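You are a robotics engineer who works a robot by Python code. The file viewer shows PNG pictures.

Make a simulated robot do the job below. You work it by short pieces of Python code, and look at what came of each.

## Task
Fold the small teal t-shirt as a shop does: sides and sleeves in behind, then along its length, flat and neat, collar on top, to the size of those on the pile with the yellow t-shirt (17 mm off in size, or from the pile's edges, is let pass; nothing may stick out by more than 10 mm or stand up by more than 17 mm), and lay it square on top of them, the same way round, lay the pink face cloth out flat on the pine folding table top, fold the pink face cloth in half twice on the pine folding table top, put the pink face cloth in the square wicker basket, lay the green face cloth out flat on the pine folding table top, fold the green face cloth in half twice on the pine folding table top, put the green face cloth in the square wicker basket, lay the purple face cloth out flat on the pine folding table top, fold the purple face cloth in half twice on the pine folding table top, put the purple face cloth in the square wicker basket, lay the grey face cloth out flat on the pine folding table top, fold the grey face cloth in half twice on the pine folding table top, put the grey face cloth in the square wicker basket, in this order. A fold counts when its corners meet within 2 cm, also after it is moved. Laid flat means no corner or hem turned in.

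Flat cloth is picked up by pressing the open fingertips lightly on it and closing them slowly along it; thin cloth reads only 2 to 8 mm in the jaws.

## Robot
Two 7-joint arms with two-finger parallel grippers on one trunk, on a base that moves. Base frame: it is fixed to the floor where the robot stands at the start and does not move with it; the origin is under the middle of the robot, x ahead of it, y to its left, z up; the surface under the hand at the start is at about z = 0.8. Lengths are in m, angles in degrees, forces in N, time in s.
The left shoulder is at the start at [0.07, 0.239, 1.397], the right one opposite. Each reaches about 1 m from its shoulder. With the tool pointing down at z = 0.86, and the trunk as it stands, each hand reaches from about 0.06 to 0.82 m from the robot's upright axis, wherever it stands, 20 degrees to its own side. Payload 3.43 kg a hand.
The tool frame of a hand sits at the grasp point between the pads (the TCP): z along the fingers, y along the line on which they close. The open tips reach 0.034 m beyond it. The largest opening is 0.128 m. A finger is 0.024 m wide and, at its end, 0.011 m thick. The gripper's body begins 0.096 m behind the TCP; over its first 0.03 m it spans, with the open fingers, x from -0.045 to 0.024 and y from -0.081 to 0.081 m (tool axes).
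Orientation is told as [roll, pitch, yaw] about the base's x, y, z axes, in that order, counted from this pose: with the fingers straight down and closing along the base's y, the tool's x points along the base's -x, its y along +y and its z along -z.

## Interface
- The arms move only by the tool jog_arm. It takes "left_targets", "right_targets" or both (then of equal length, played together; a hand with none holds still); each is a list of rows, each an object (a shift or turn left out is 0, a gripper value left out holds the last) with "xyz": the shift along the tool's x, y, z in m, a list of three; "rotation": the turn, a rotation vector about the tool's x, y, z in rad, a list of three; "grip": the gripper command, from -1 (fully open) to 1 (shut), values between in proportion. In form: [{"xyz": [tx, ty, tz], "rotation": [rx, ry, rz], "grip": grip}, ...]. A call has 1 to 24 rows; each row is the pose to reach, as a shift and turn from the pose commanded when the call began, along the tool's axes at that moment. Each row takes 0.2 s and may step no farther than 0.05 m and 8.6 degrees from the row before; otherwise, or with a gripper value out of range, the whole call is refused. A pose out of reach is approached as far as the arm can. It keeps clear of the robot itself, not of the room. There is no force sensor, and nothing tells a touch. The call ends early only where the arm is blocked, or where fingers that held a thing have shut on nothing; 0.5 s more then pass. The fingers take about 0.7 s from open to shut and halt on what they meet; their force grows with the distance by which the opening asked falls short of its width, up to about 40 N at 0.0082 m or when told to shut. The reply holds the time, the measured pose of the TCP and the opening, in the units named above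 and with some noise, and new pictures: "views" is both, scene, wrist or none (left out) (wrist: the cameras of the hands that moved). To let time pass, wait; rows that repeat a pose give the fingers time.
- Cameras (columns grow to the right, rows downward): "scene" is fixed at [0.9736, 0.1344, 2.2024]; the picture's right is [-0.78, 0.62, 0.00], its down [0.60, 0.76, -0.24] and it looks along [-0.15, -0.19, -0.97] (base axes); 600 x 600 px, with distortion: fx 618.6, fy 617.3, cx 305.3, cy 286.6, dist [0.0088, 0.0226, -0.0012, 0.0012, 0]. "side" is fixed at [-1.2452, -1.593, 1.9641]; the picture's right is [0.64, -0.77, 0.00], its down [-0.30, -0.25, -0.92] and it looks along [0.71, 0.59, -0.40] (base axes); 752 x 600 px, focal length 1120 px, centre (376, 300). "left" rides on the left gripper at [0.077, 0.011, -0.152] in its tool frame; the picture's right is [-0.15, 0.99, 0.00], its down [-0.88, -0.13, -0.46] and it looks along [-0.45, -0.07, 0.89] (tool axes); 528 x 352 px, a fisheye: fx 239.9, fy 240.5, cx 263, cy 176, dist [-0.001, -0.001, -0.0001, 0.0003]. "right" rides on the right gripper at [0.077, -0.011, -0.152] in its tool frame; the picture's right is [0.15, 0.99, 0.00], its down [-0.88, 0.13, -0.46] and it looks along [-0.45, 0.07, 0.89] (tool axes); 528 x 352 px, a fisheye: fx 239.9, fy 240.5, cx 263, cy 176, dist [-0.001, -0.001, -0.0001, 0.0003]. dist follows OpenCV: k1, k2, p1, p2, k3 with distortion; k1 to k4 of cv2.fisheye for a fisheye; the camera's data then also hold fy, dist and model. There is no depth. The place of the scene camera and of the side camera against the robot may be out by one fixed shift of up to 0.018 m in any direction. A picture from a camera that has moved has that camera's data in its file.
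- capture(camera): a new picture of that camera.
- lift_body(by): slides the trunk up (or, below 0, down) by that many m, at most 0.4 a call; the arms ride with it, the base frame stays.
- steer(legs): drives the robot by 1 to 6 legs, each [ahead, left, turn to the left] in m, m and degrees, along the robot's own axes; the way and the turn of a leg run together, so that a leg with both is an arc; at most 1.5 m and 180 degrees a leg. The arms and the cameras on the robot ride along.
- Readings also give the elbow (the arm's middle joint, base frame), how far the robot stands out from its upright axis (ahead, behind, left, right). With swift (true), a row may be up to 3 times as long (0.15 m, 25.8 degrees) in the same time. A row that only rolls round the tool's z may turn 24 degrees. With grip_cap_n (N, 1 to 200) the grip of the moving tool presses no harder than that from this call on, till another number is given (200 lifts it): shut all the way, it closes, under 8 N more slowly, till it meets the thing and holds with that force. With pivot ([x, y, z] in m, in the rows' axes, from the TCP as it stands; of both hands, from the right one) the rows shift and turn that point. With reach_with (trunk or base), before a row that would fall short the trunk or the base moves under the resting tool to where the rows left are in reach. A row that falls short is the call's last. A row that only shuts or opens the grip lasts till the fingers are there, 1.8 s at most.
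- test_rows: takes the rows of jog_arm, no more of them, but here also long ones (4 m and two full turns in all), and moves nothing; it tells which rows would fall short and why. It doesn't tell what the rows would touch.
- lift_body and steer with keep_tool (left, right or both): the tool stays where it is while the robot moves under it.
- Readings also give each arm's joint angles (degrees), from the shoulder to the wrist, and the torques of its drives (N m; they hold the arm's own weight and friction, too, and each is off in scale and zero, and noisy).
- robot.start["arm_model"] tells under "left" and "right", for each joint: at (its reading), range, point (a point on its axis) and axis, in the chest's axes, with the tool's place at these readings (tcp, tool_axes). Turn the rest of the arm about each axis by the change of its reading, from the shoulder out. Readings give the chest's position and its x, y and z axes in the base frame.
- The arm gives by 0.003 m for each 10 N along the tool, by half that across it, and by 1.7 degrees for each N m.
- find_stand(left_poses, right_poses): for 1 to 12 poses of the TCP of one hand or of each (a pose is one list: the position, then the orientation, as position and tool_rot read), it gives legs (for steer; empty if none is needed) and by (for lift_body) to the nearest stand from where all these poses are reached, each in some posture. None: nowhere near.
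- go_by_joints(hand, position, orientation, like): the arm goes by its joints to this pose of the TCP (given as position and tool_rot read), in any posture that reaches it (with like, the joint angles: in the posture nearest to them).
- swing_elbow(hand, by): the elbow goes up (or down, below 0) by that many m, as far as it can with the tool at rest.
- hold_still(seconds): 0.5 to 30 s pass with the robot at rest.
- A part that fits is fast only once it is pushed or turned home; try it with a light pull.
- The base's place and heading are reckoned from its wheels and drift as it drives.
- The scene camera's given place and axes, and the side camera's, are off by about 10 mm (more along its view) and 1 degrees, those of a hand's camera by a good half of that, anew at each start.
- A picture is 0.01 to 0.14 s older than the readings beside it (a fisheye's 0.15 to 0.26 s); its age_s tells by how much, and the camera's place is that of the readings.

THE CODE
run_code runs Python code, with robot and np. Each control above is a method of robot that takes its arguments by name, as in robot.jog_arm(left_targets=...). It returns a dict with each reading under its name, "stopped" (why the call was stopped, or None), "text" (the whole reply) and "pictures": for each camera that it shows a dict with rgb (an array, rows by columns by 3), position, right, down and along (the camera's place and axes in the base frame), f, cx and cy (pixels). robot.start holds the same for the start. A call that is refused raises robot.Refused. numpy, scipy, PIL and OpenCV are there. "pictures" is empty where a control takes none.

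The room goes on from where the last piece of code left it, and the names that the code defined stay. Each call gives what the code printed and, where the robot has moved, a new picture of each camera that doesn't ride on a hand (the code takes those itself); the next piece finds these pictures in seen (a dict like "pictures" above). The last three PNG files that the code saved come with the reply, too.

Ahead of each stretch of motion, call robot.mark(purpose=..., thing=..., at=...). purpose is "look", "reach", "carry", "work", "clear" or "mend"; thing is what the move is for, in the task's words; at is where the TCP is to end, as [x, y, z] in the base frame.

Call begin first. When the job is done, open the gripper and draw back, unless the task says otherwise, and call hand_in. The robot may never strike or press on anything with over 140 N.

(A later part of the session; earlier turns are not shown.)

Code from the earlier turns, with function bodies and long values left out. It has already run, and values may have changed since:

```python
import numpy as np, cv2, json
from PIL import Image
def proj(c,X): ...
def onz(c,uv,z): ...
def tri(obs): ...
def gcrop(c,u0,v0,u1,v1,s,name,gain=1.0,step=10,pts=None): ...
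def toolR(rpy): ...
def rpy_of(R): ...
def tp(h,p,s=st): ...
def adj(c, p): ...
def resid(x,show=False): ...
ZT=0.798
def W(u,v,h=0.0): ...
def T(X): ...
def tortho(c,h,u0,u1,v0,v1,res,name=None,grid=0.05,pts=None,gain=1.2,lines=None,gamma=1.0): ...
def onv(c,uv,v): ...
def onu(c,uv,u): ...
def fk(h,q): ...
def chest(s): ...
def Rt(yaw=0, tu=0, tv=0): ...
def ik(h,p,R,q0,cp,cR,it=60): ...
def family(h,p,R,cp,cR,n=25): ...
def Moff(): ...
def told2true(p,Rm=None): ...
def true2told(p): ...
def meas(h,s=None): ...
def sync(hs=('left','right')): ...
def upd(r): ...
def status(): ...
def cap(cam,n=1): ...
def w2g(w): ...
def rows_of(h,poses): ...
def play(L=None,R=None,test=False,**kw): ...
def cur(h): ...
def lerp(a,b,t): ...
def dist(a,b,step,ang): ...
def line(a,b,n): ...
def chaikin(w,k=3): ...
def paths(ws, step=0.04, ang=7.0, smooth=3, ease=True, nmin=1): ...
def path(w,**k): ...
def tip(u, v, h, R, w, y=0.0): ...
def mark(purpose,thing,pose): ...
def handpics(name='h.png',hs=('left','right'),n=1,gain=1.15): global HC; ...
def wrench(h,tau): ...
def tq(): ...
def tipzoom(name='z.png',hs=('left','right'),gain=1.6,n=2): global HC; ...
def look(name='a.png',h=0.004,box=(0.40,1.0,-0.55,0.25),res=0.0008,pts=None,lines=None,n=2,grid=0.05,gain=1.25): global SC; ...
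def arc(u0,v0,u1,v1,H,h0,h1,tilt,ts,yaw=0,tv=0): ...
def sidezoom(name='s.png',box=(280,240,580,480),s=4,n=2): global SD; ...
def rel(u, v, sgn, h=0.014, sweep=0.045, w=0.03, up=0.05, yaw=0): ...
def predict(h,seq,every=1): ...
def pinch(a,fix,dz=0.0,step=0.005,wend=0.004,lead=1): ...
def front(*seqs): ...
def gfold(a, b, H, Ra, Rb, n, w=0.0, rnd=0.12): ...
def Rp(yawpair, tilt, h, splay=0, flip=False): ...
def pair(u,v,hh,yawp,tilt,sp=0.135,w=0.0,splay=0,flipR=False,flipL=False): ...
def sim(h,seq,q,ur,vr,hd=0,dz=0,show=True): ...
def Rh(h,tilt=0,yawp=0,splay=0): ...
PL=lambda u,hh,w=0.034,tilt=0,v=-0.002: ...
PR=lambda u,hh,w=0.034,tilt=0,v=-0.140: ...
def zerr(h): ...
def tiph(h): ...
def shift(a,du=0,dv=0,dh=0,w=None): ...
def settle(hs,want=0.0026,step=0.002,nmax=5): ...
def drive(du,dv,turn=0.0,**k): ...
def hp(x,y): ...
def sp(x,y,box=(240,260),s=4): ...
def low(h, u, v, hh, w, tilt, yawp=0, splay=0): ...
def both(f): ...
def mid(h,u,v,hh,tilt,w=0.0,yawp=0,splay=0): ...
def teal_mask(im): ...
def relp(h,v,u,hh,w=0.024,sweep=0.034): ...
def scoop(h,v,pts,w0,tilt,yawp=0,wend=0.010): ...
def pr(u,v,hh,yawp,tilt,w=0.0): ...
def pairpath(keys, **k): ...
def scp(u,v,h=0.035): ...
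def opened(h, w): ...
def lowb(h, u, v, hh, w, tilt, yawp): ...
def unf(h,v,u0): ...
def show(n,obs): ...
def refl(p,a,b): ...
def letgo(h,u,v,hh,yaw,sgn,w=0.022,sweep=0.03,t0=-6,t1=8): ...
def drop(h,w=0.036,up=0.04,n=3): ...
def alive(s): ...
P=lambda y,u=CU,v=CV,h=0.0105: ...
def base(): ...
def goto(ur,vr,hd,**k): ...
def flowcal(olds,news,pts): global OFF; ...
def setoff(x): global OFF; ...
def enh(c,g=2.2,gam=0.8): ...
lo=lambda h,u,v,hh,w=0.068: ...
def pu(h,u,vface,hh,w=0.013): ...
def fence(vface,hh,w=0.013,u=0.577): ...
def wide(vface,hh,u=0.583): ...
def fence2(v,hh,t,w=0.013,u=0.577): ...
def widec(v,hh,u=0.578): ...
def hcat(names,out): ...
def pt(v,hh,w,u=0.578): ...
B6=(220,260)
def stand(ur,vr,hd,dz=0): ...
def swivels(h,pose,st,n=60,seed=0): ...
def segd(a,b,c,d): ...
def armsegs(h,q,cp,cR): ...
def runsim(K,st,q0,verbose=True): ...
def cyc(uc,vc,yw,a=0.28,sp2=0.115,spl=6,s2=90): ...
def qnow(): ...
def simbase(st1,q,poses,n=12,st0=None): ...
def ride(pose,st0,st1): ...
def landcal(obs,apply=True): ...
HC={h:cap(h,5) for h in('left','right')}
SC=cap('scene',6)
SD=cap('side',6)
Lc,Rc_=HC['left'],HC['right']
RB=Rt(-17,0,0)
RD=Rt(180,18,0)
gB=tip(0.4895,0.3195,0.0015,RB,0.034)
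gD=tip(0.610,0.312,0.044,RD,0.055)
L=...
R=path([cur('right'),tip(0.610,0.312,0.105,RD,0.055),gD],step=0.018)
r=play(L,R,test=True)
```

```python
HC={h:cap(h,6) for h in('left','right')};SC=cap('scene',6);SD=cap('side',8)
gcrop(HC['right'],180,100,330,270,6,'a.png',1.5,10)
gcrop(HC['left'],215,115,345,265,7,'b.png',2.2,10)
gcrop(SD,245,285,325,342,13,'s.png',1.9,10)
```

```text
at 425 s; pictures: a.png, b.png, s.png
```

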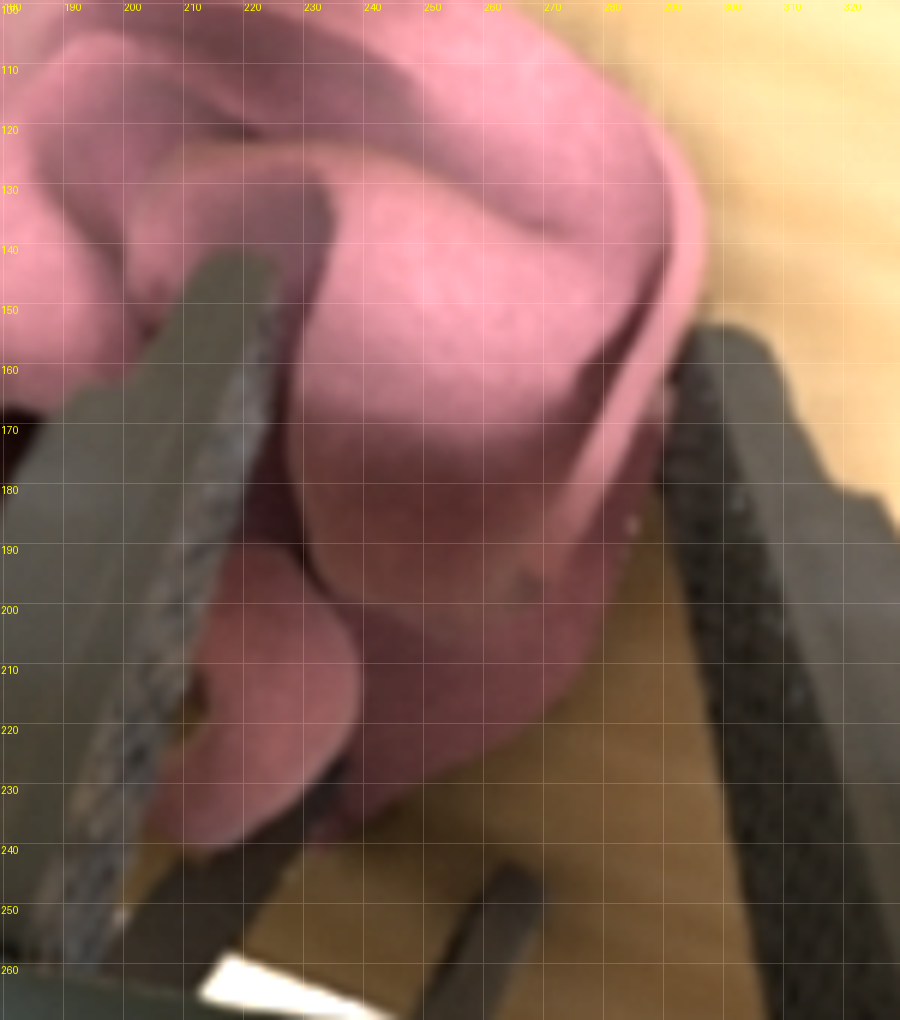

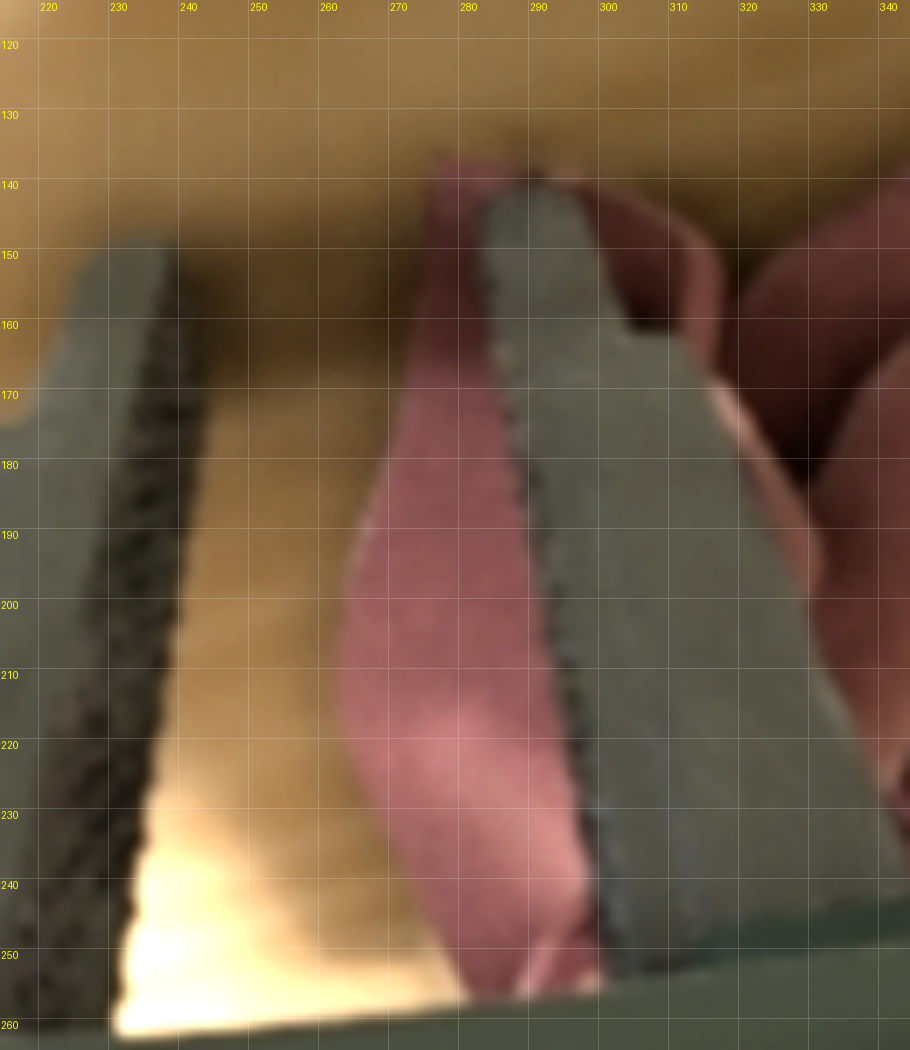

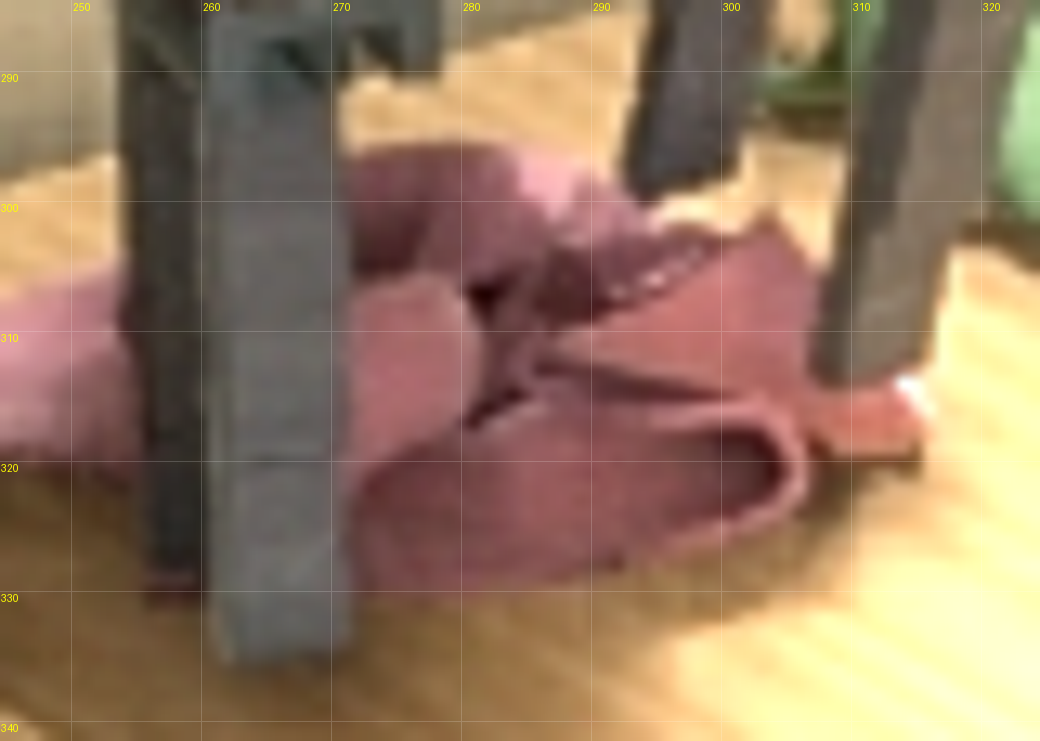

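```python
for hh in (0.02,0.03,0.04,0.05,0.06):
    X=onz(SD,(303.5,301),ZT+hh)[0];print(hh,T(X).round(3),proj(HC['right'],X)[0].round(1),proj(HC['left'],X)[0].round(1))
for hh in (0.01,0.02,0.03,0.04):
    X=onz(SD,(287,310.5),ZT+hh)[0];print('near end',hh,T(X).round(3),proj(HC['right'],X)[0].round(1),proj(HC['left'],X)[0].round(1))
print('B',T(onz(HC['left'],(276,136),ZT+0.004)[0]))
tortho(SC,0.02,0.44,0.68,0.26,0.50,0.00025,'a.png',grid=0.02,gain=1.9)
im=HC['right']['rgb'].astype(float)[110:215,215:310];g=im.mean(2);g2=cv2.GaussianBlur(g,(0,0),6);o=np.clip(im/g2[...,None]*120,0,255).astype(np.uint8)
Image.fromarray(o).resize((95*9,105*9),Image.BICUBIC).save('b.png')
```

```text
0.02 [0.656 0.379 0.02 ] [204.1  87.8] [372.6 267. ]
0.03 [0.642 0.36  0.03 ] [215.3 107.4] [357.7 273.4]
0.04 [0.628 0.341 0.04 ] [228.2 129.8] [340.7 280.2]
0.05 [0.615 0.322 0.05 ] [242.7 155.1] [321.2 287.4]
0.06 [0.601 0.303 0.06 ] [258.9 183. ] [299.  294.8]
near end 0.01 [0.599 0.375 0.01 ] [208.1 143.4] [358.1 230.5]
near end 0.02 [0.586 0.356 0.02 ] [218.7 163.4] [340.6 235.5]
near end 0.03 [0.573 0.337 0.03 ] [230.5 185. ] [320.3 240.9]
near end 0.04 [0.56  0.318 0.04 ] [243.3 208. ] [297.  246.6]
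B [0.47684425 0.33793058 0.004     ]
at 425 s; pictures: a.png, b.png
```

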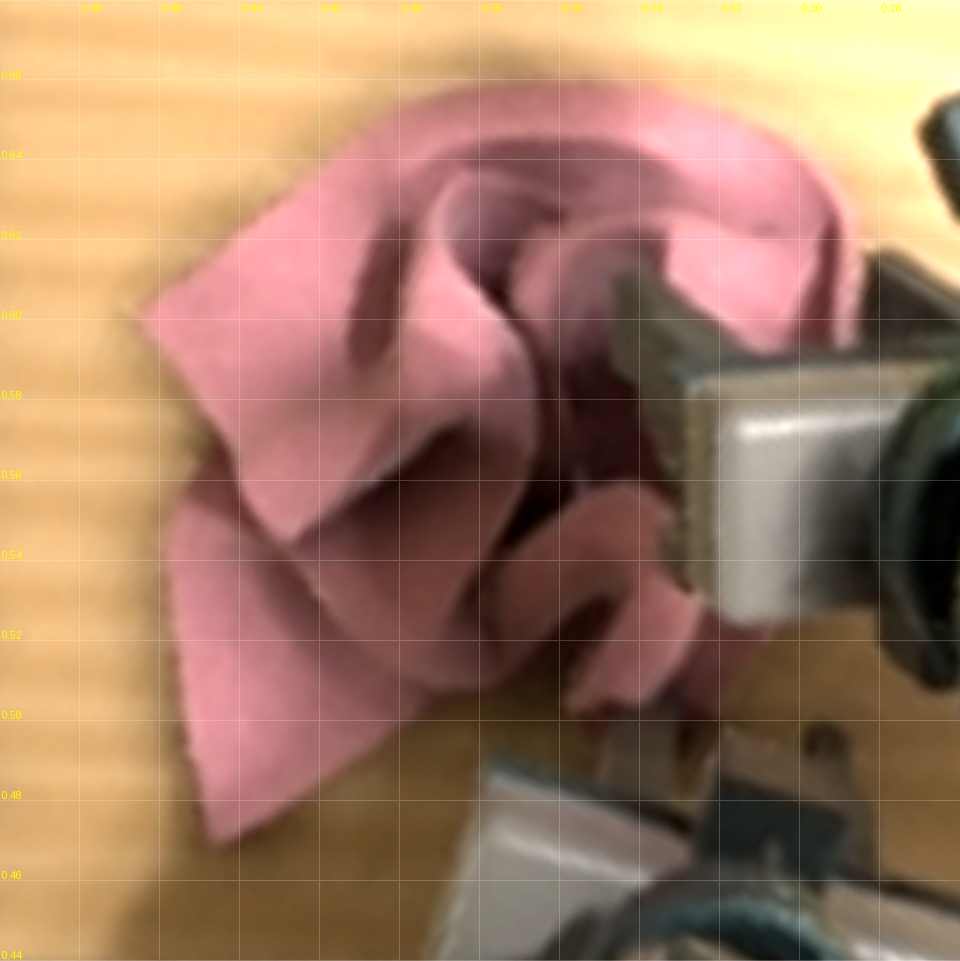

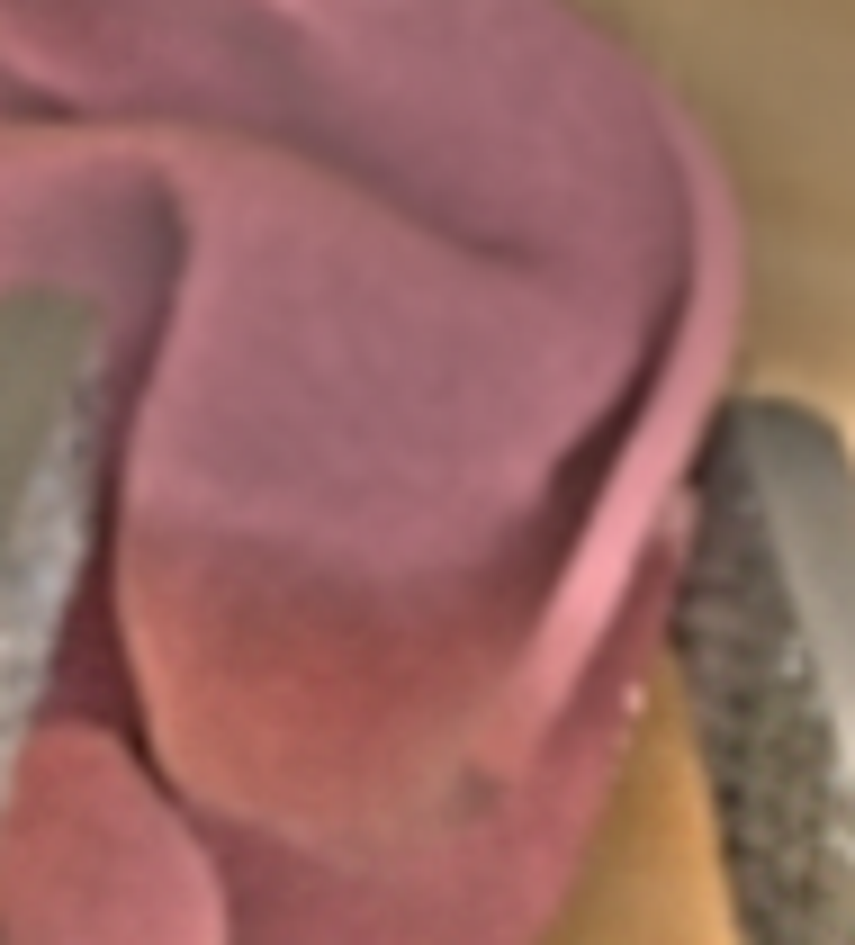

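```python
gD=tip(0.601,0.306,0.041,RD,0.055)
R=line(cur('right'),gD,2)+alive([shift(gD,w=x) for x in (0.04,0.025,0.012,0.0,0.0,0.0)])
a=cur('left');a1=shift(a,dh=0.001);a2=shift(a1,du=-0.006,dv=-0.062)
L=[a1]*3+line(a1,a2,5)+[a2,shift(a2,dh=0.012),shift(a2,dh=0.022,dv=0.004)]
mark('reach','pink face cloth',gD);play(L,R);status();handpics(n=2,gain=1.7);sidezoom(box=(222,270,330,345),s=9)
```

```text
left tcp [0.4822 0.2621 0.058 ] err [-1.3  0.6 -0.5] ori [-17.2  -0.2  -0. ] w 0.0339 elbow [0.2  0.44 0.35] q [46, 34, -73, 96, 53, -85, 20]
right tcp [0.6013 0.2971 0.0729] err [ 0.3  1.6 -0.4] ori [-1.799e+02  1.790e+01 -1.000e-01] w 0.0035 elbow [ 0.52 -0.09  0.42] q [65, -6, -96, 49, 76, -54, -100]
t 428.4 stopped None chest z 1.3967
at 428 s; pictures: scene, side, h.png, s.png
```

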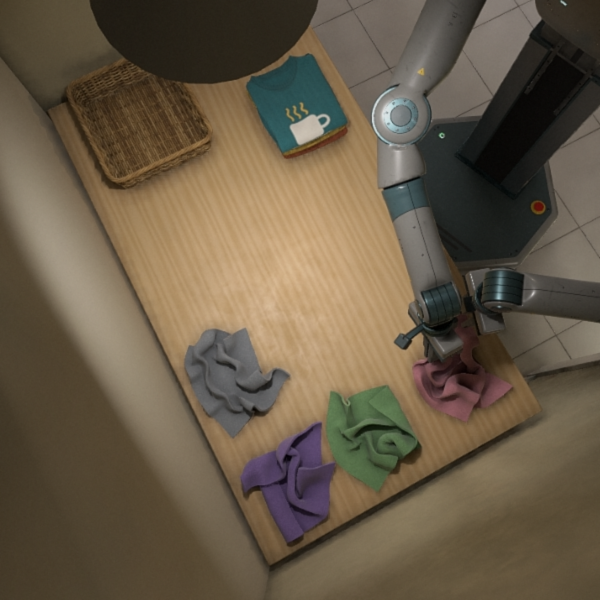

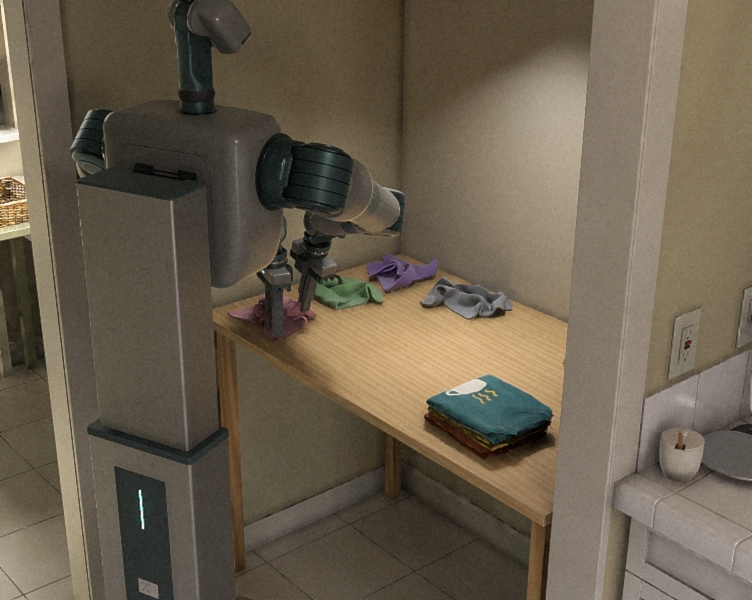

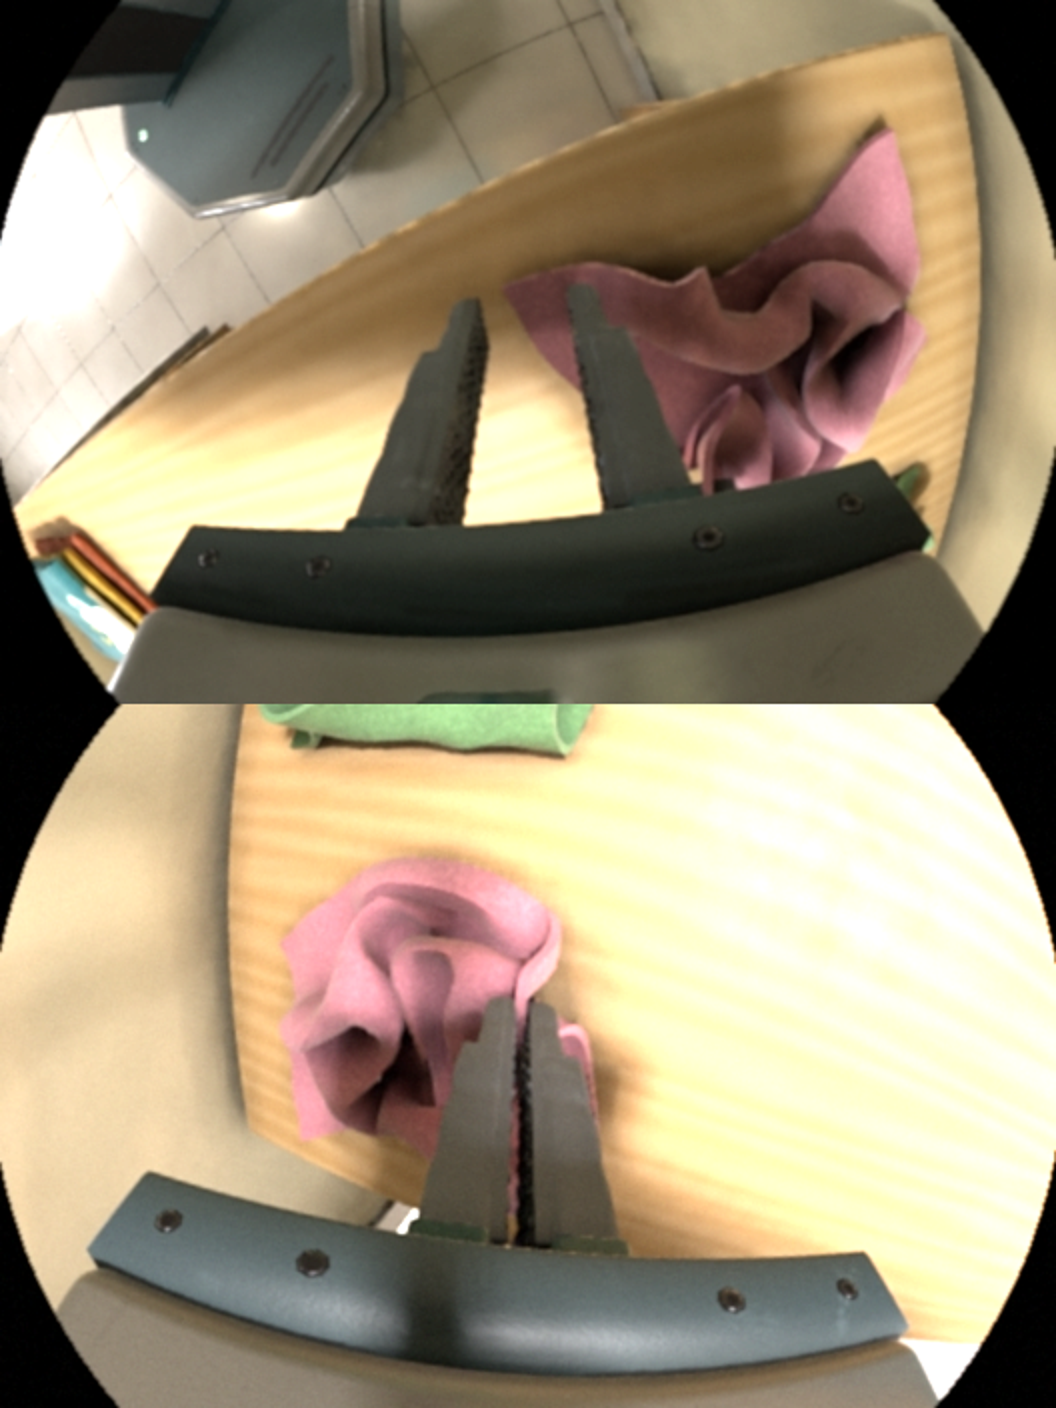

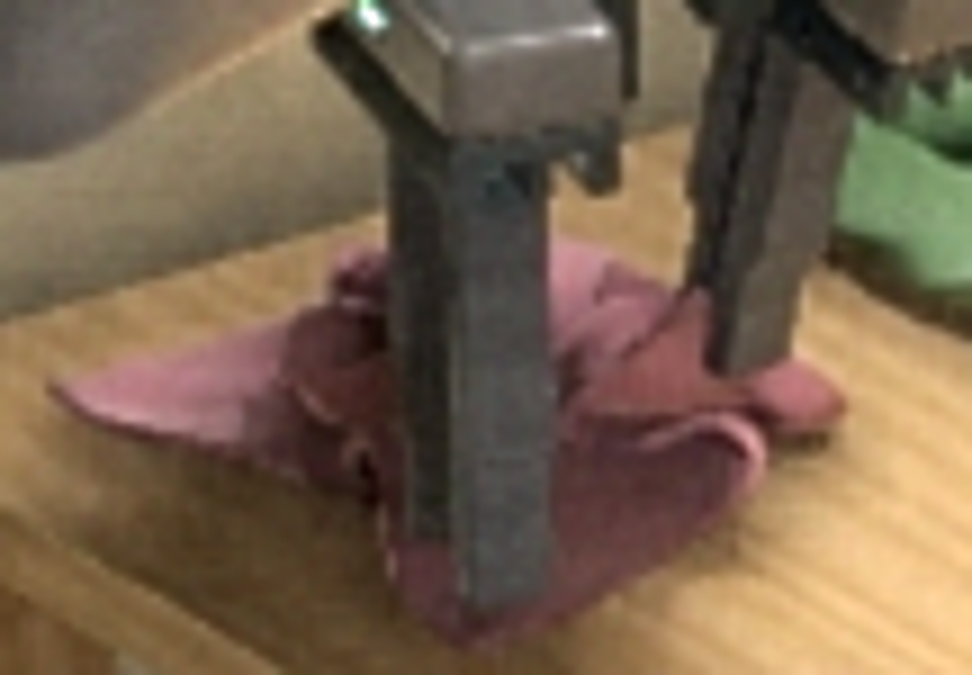

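```python
Lc=HC['left']
c0=T(onz(Lc,hp(502,288),ZT+0.004)[0]);e1=T(onz(Lc,hp(560,265),ZT+0.006)[0]);e2=T(onz(Lc,hp(555,370),ZT+0.004)[0]);print(c0,e1,e2)
d1=(e1-c0)[:2]/np.linalg.norm((e1-c0)[:2]);d2=(e2-c0)[:2]/np.linalg.norm((e2-c0)[:2]);bis=(d1+d2)/np.linalg.norm(d1+d2);print(np.degrees(np.arctan2(d1[1],d1[0])),np.degrees(np.arctan2(d2[1],d2[0])),np.degrees(np.arctan2(bis[1],bis[0])))
```

```text
[0.47319871 0.25411948 0.004     ] [0.4739083  0.28180788 0.006     ] [0.52127836 0.25822977 0.004     ]
88.53195240078094 4.886294117042986 46.70912325891196
at 428 s; pictures: none, as the robot has not moved
```

```python
RB=Rt(-20,0,0)
gB=tip(0.4815,0.2685,0.002,RB,0.034)
L=path([cur('left'),shift(gB,dh=0.012),gB],step=0.012)+alive(pinch(gB,0,step=0.005))
L+=[shift(L[-1],dh=0.008),shift(L[-1],dh=0.02)]
r=play(L,None,test=True)
if 'every row is in reach' in r['text']:
    mark('reach','pink face cloth',gB);play(L,None);status();handpics(n=2,gain=1.7);sidezoom(box=(222,270,330,345),s=9)
```

```text
test 13 rows: every row is in reach
left tcp [0.4812 0.2703 0.0556] err [-0.3  1.8 -0.4] ori [-19.9  -0.   -0.1] w 0.0058 elbow [0.19 0.45 0.35] q [47, 34, -74, 96, 54, -83, 17]
right tcp [0.6014 0.2971 0.073 ] err [ 0.4  1.6 -0.3] ori [-1.799e+02  1.790e+01 -1.000e-01] w 0.0035 elbow [ 0.52 -0.09  0.42] q [65, -6, -96, 49, 76, -54, -100]
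t 436.7 stopped None chest z 1.3965
at 437 s; pictures: scene, side, h.png, s.png
```

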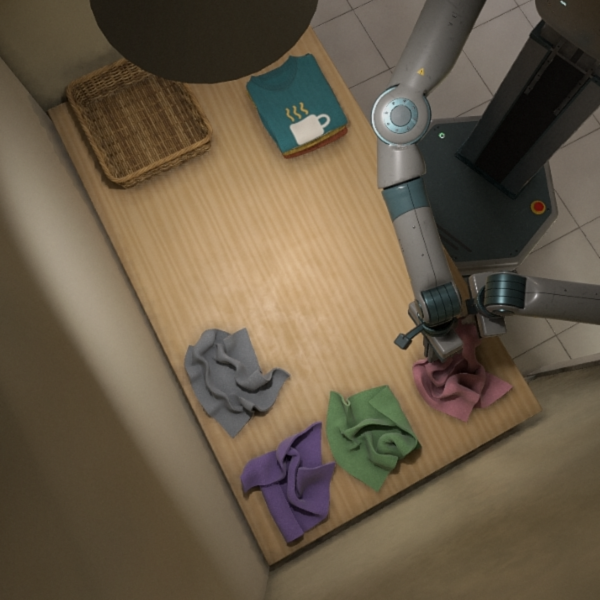

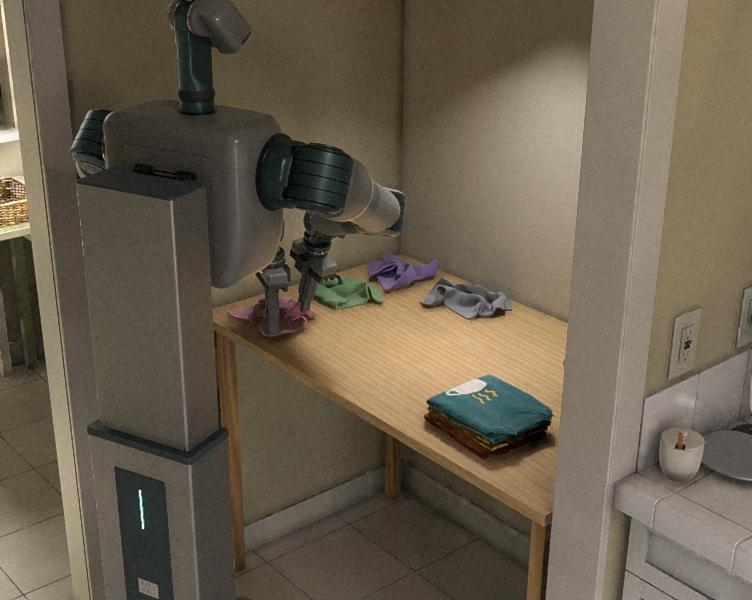

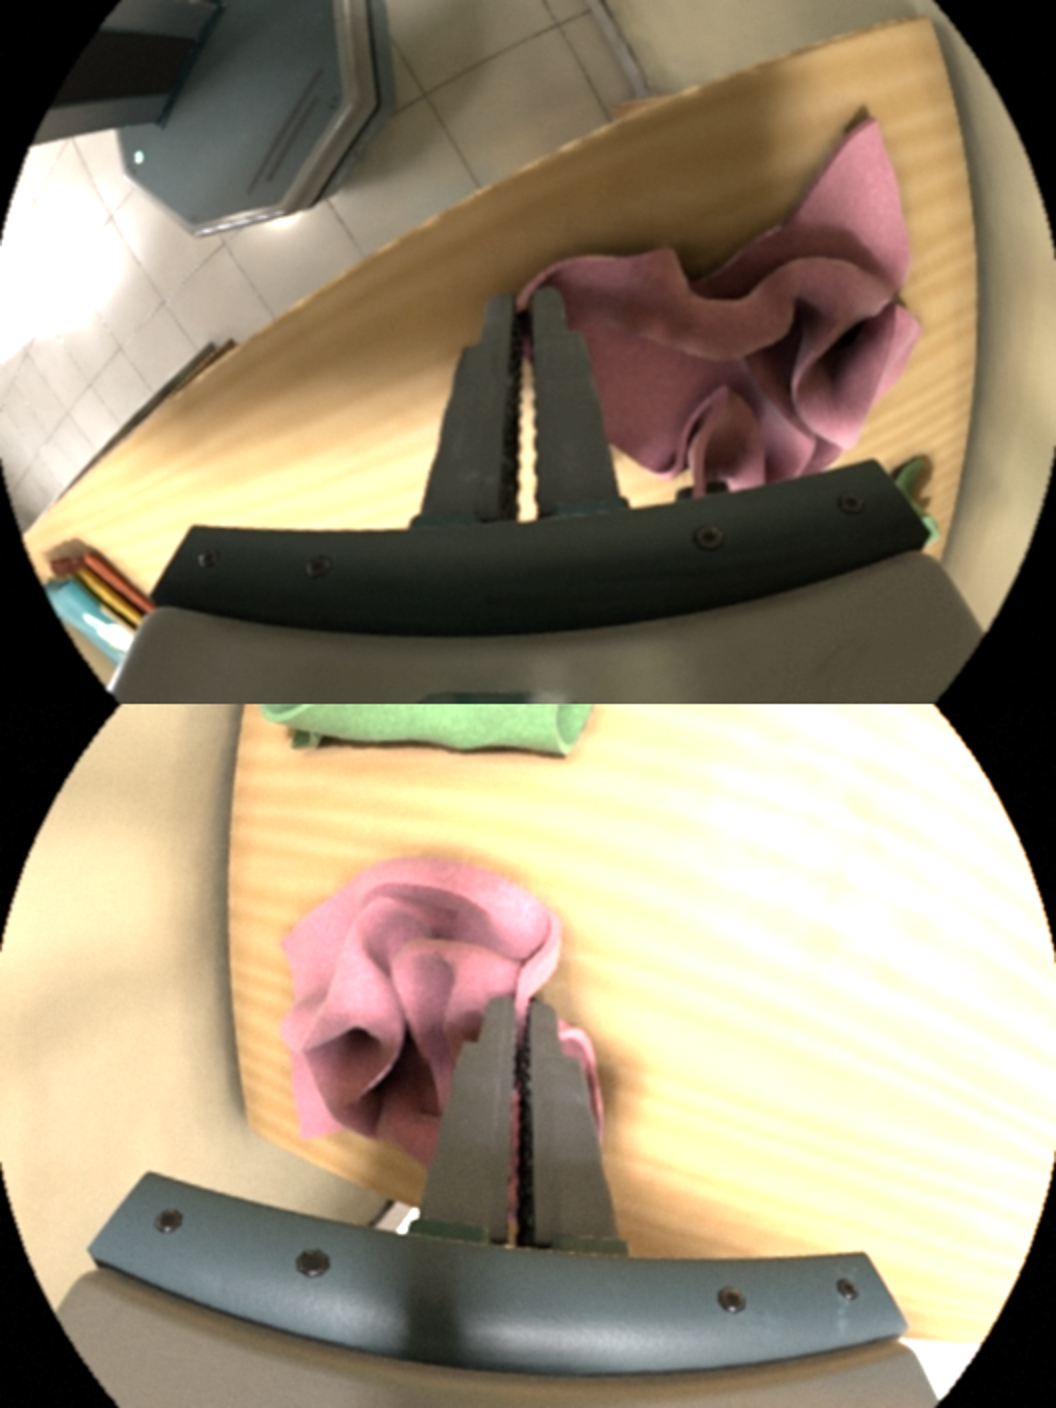

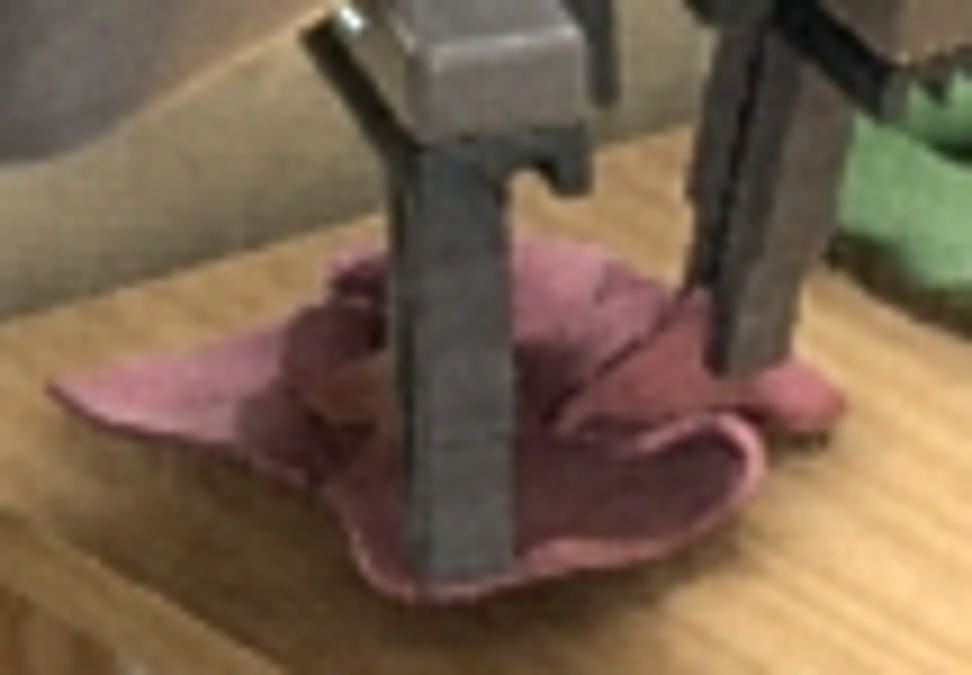

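```python
l0,r0=cur('left'),cur('right')
k1=(tip(0.505,0.262,0.11,Rt(-30,5,-3),0),tip(0.635,0.245,0.13,Rt(160,16,-3),0))
k2=pair(0.61,0.21,0.22,62,18,0.18,splay=2)
k3=pair(0.665,0.165,0.31,22,22,0.21)
L,R=paths([[l0,k1[0],k2[0],k3[0]],[r0,k1[1],k2[1],k3[1]]],step=0.035,ang=7)
print(len(L));predict('left',L);predict('right',R);r=play(L,R,test=True)
print([round(float(np.linalg.norm((a[0]+a[1][:,2]*0.034)-(b[0]+b[1][:,2]*0.034))),3) for a,b in zip(L,R)])
```

```text
14
left elbow v range 0.45 0.46 h min 0.36 end [0.29 0.46 0.51] q [75, 30, -75, 105, 58, -93, -20] res 0.0002
right elbow v range -0.31 -0.1 h min 0.42 end [ 0.62 -0.31  0.57] q [86, 27, -91, 103, 65, -83, -13] res 0.0
test 14 rows: every row is in reach
[0.126, 0.126, 0.129, 0.135, 0.143, 0.155, 0.165, 0.172, 0.176, 0.181, 0.187, 0.195, 0.204, 0.21]
at 437 s; pictures: scene, side
```

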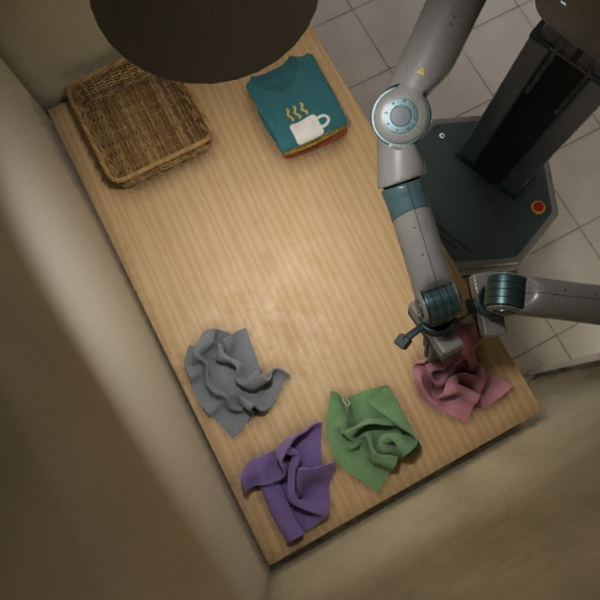

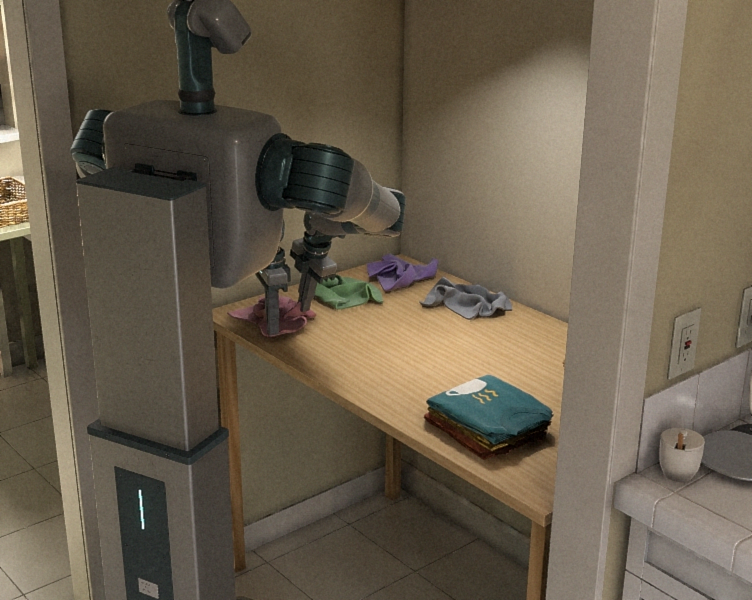

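```python
k1=(tip(0.515,0.24,0.11,Rt(-30,5,-3),0),tip(0.645,0.225,0.13,Rt(160,16,-3),0))
k2=pair(0.625,0.16,0.22,58,16,0.18,splay=2)
k3=pair(0.685,0.115,0.31,20,20,0.21)
L,R=paths([[l0,k1[0],k2[0],k3[0]],[r0,k1[1],k2[1],k3[1]]],step=0.035,ang=7)
E=predict('left',L);print(E.round(2).tolist());predict('right',R);r=play(L,R,test=True)
if 'every row is in reach' in r['text'] and E[:,1].max()<0.456:
    mark('carry','pink face cloth',k3[0]);play(L,R);status();handpics(n=2,gain=1.2);sidezoom(box=(260,130,480,370),s=4)
```

```text
left elbow v range 0.42 0.44 h min 0.35 end [0.33 0.42 0.51] q [76, 24, -76, 100, 60, -94, -21] res 0.0002
[[0.2, 0.44, 0.35], [0.22, 0.44, 0.36], [0.23, 0.44, 0.37], [0.24, 0.44, 0.38], [0.25, 0.44, 0.39], [0.26, 0.43, 0.4], [0.28, 0.43, 0.41], [0.29, 0.43, 0.42], [0.3, 0.42, 0.43], [0.31, 0.42, 0.45], [0.32, 0.42, 0.46], [0.32, 0.42, 0.48], [0.33, 0.42, 0.49], [0.33, 0.42, 0.5], [0.33, 0.42, 0.51]]
right elbow v range -0.35 -0.1 h min 0.42 end [ 0.62 -0.35  0.58] q [86, 33, -90, 105, 67, -83, -15] res 0.0002
test 15 rows: every row is in reach
left tcp [0.6364 0.2112 0.3417] err [-1.8  1.5 -0.2] ori [-71.3   6.7 -18.9] w 0.0029 elbow [0.33 0.43 0.51] q [76, 24, -75, 102, 60, -94, -20]
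right tcp [0.7093 0.0142 0.3418] err [-0.7  1.8 -0.1] ori [108.9   6.6 -18.8] w 0.0035 elbow [ 0.62 -0.35  0.57] q [87, 33, -90, 106, 67, -84, -14]
t 441.1 stopped None chest z 1.3954
at 442 s; pictures: scene, side, h.png, s.png
```

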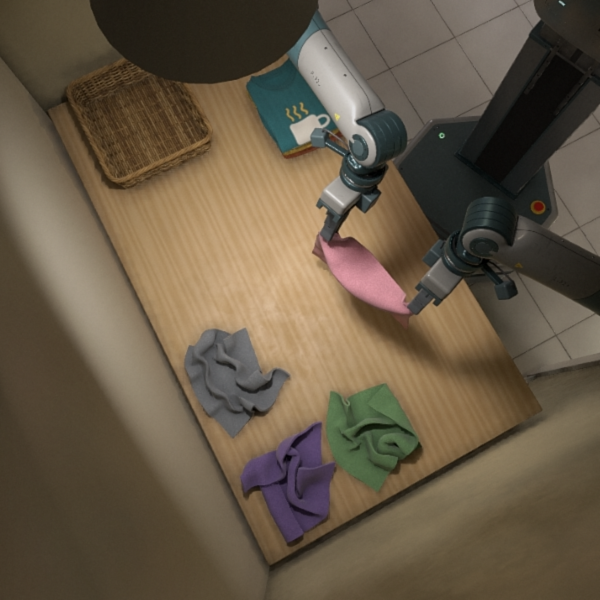

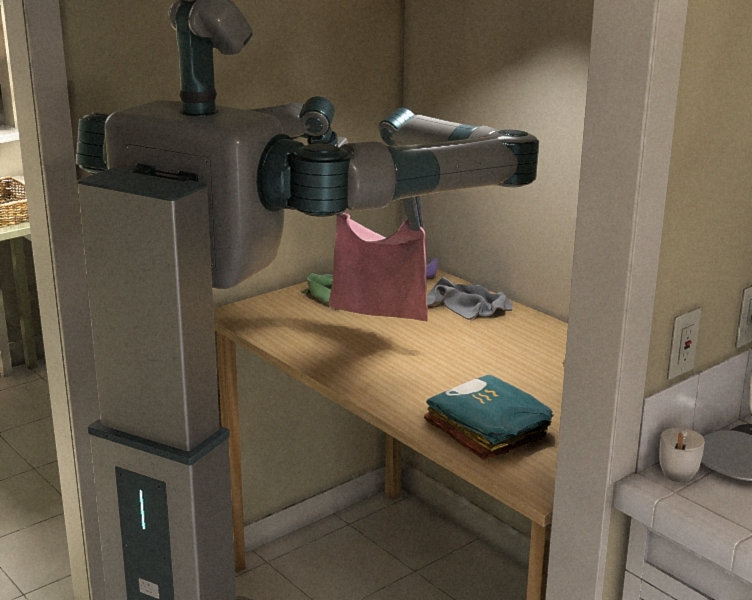

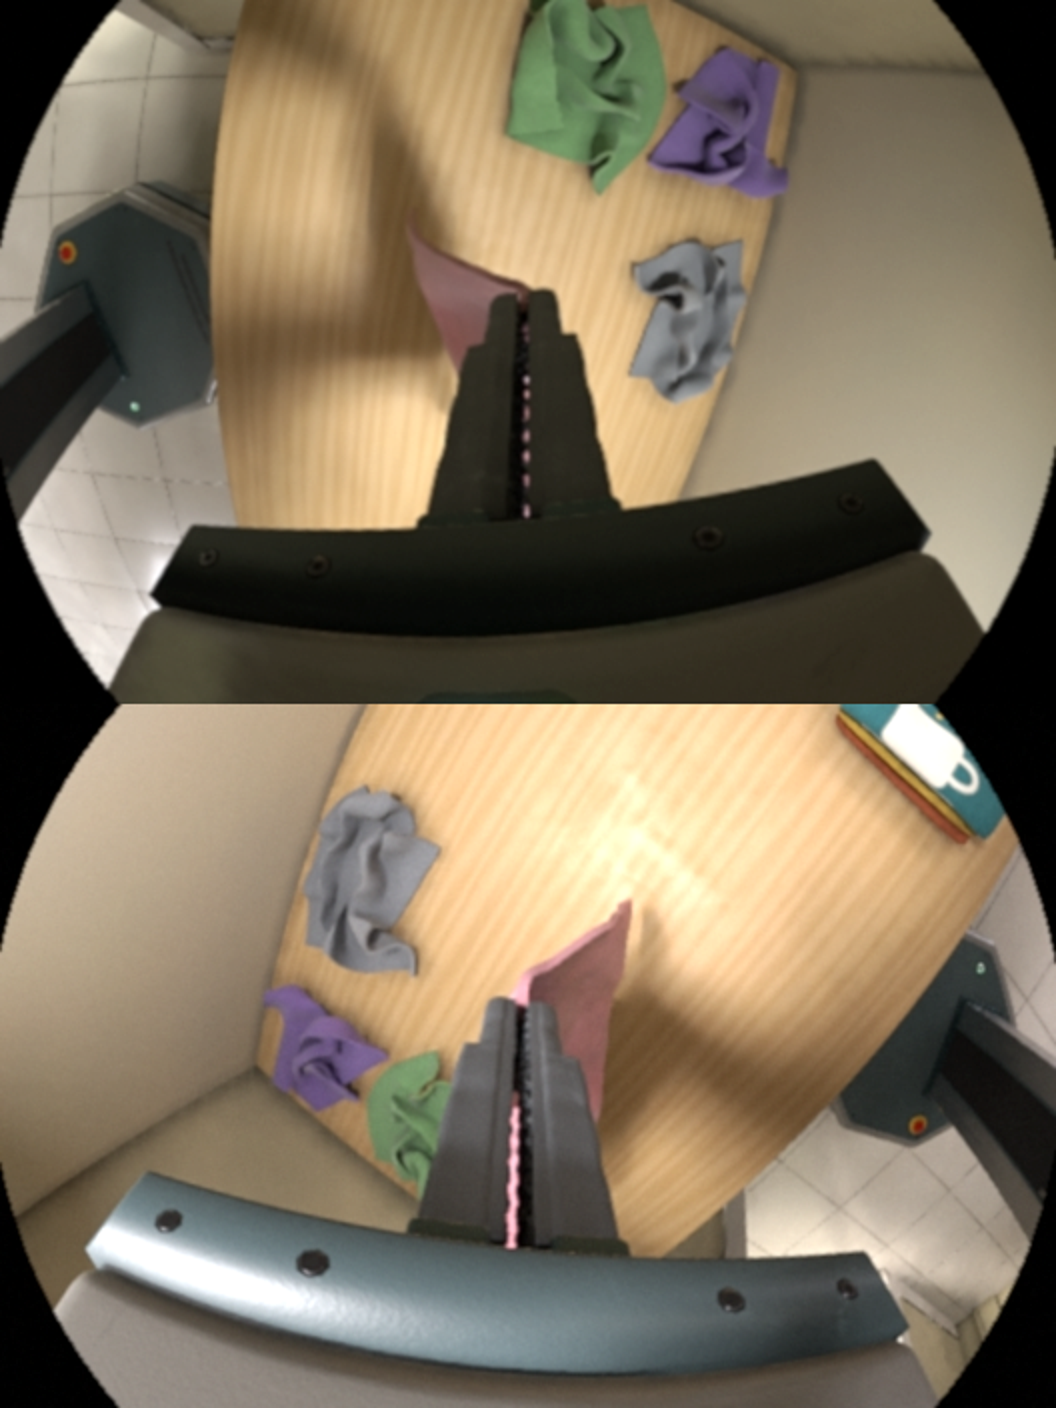

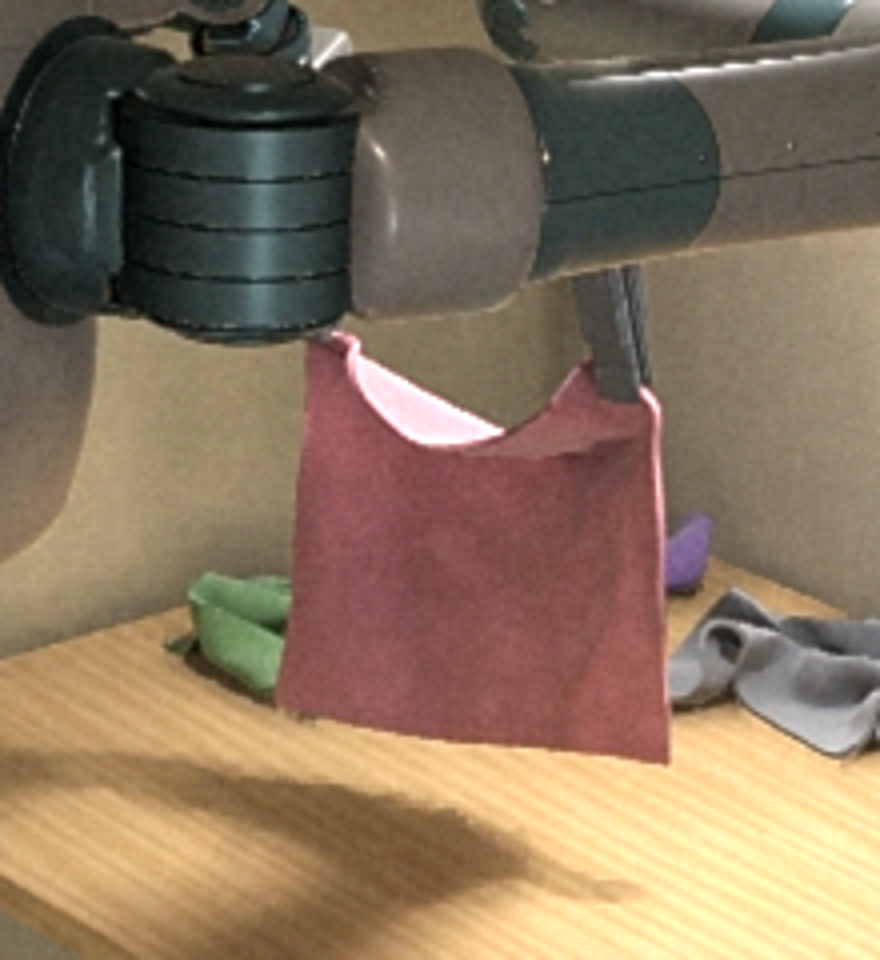

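```python
a=show('LB',[(HC['left'],hp(410,225)),(SD,sp(277,708,(260,130),4))])
b=show('RB',[(HC['right'],hp(629,900)),(SD,sp(670,765,(260,130),4))])
print(np.linalg.norm(a-b))
for h in('left','right'):
    p,R=meas(h);print(T(p+R[:,2]*0.034))
SC=cap('scene',3);gcrop(SC,300,205,430,335,7,'a.png',1.3,0)
```

```text
LB [0.6217 0.2174 0.0689] [0.0053 0.0053]
RB [ 0.726  -0.0194  0.0814] [0.0014 0.0014]
0.259065860568007
[0.64729806 0.21514293 0.30975045]
[0.72018334 0.01808583 0.30983025]
at 442 s; pictures: a.png
```

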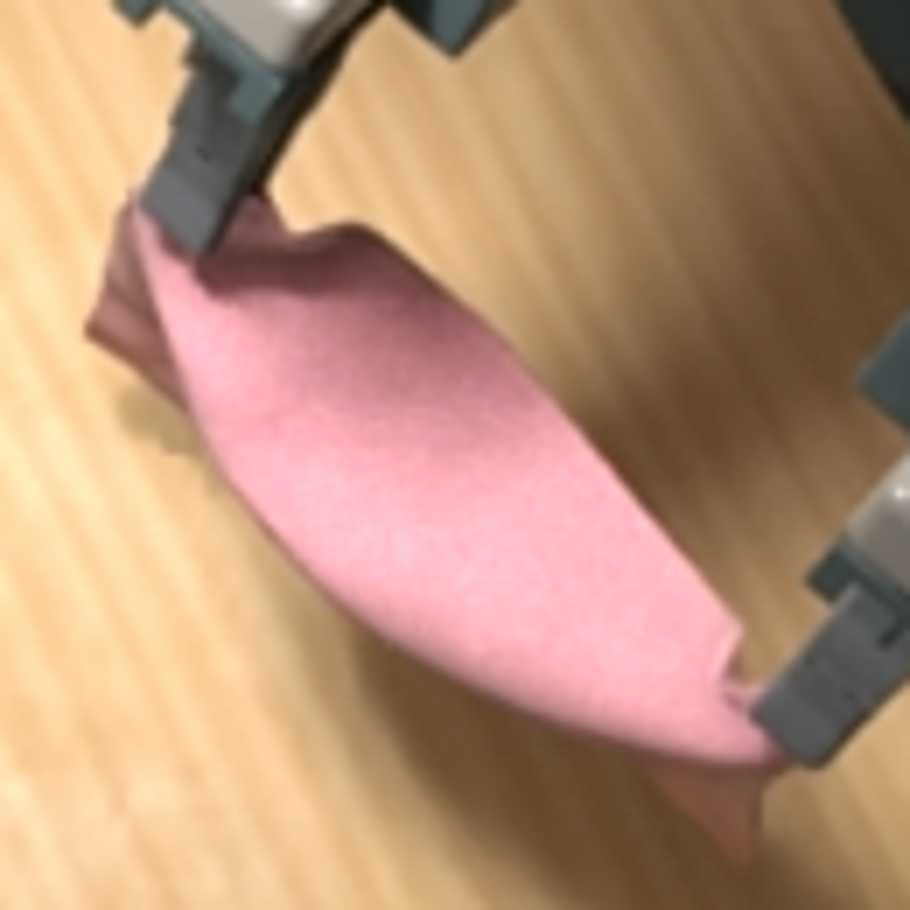

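```python
FS=(0.14,-0.025,0)
mark('carry','pink face cloth',W(0.82,-0.04,0.34))
goto(*FS); status()
handpics(n=2); SC=cap('scene',3); SD=cap('side',3)
```

```text
base [ 0.1334 -0.0271  0.8329] None
left tcp [0.8048 0.0549 0.3421] err [0. 0. 0.] ori [-91.2  -0.4 -20.1] w 0.0026 elbow [0.59 0.37 0.51] q [76, 24, -75, 102, 60, -94, -20]
right tcp [ 0.8017 -0.1553  0.3421] err [0. 0. 0.] ori [ 88.9  -0.5 -20. ] w 0.0035 elbow [ 0.59 -0.47  0.57] q [87, 33, -90, 106, 67, -84, -14]
t 444.9 stopped None chest z 1.3955
at 449 s; pictures: scene, side, h.png
```

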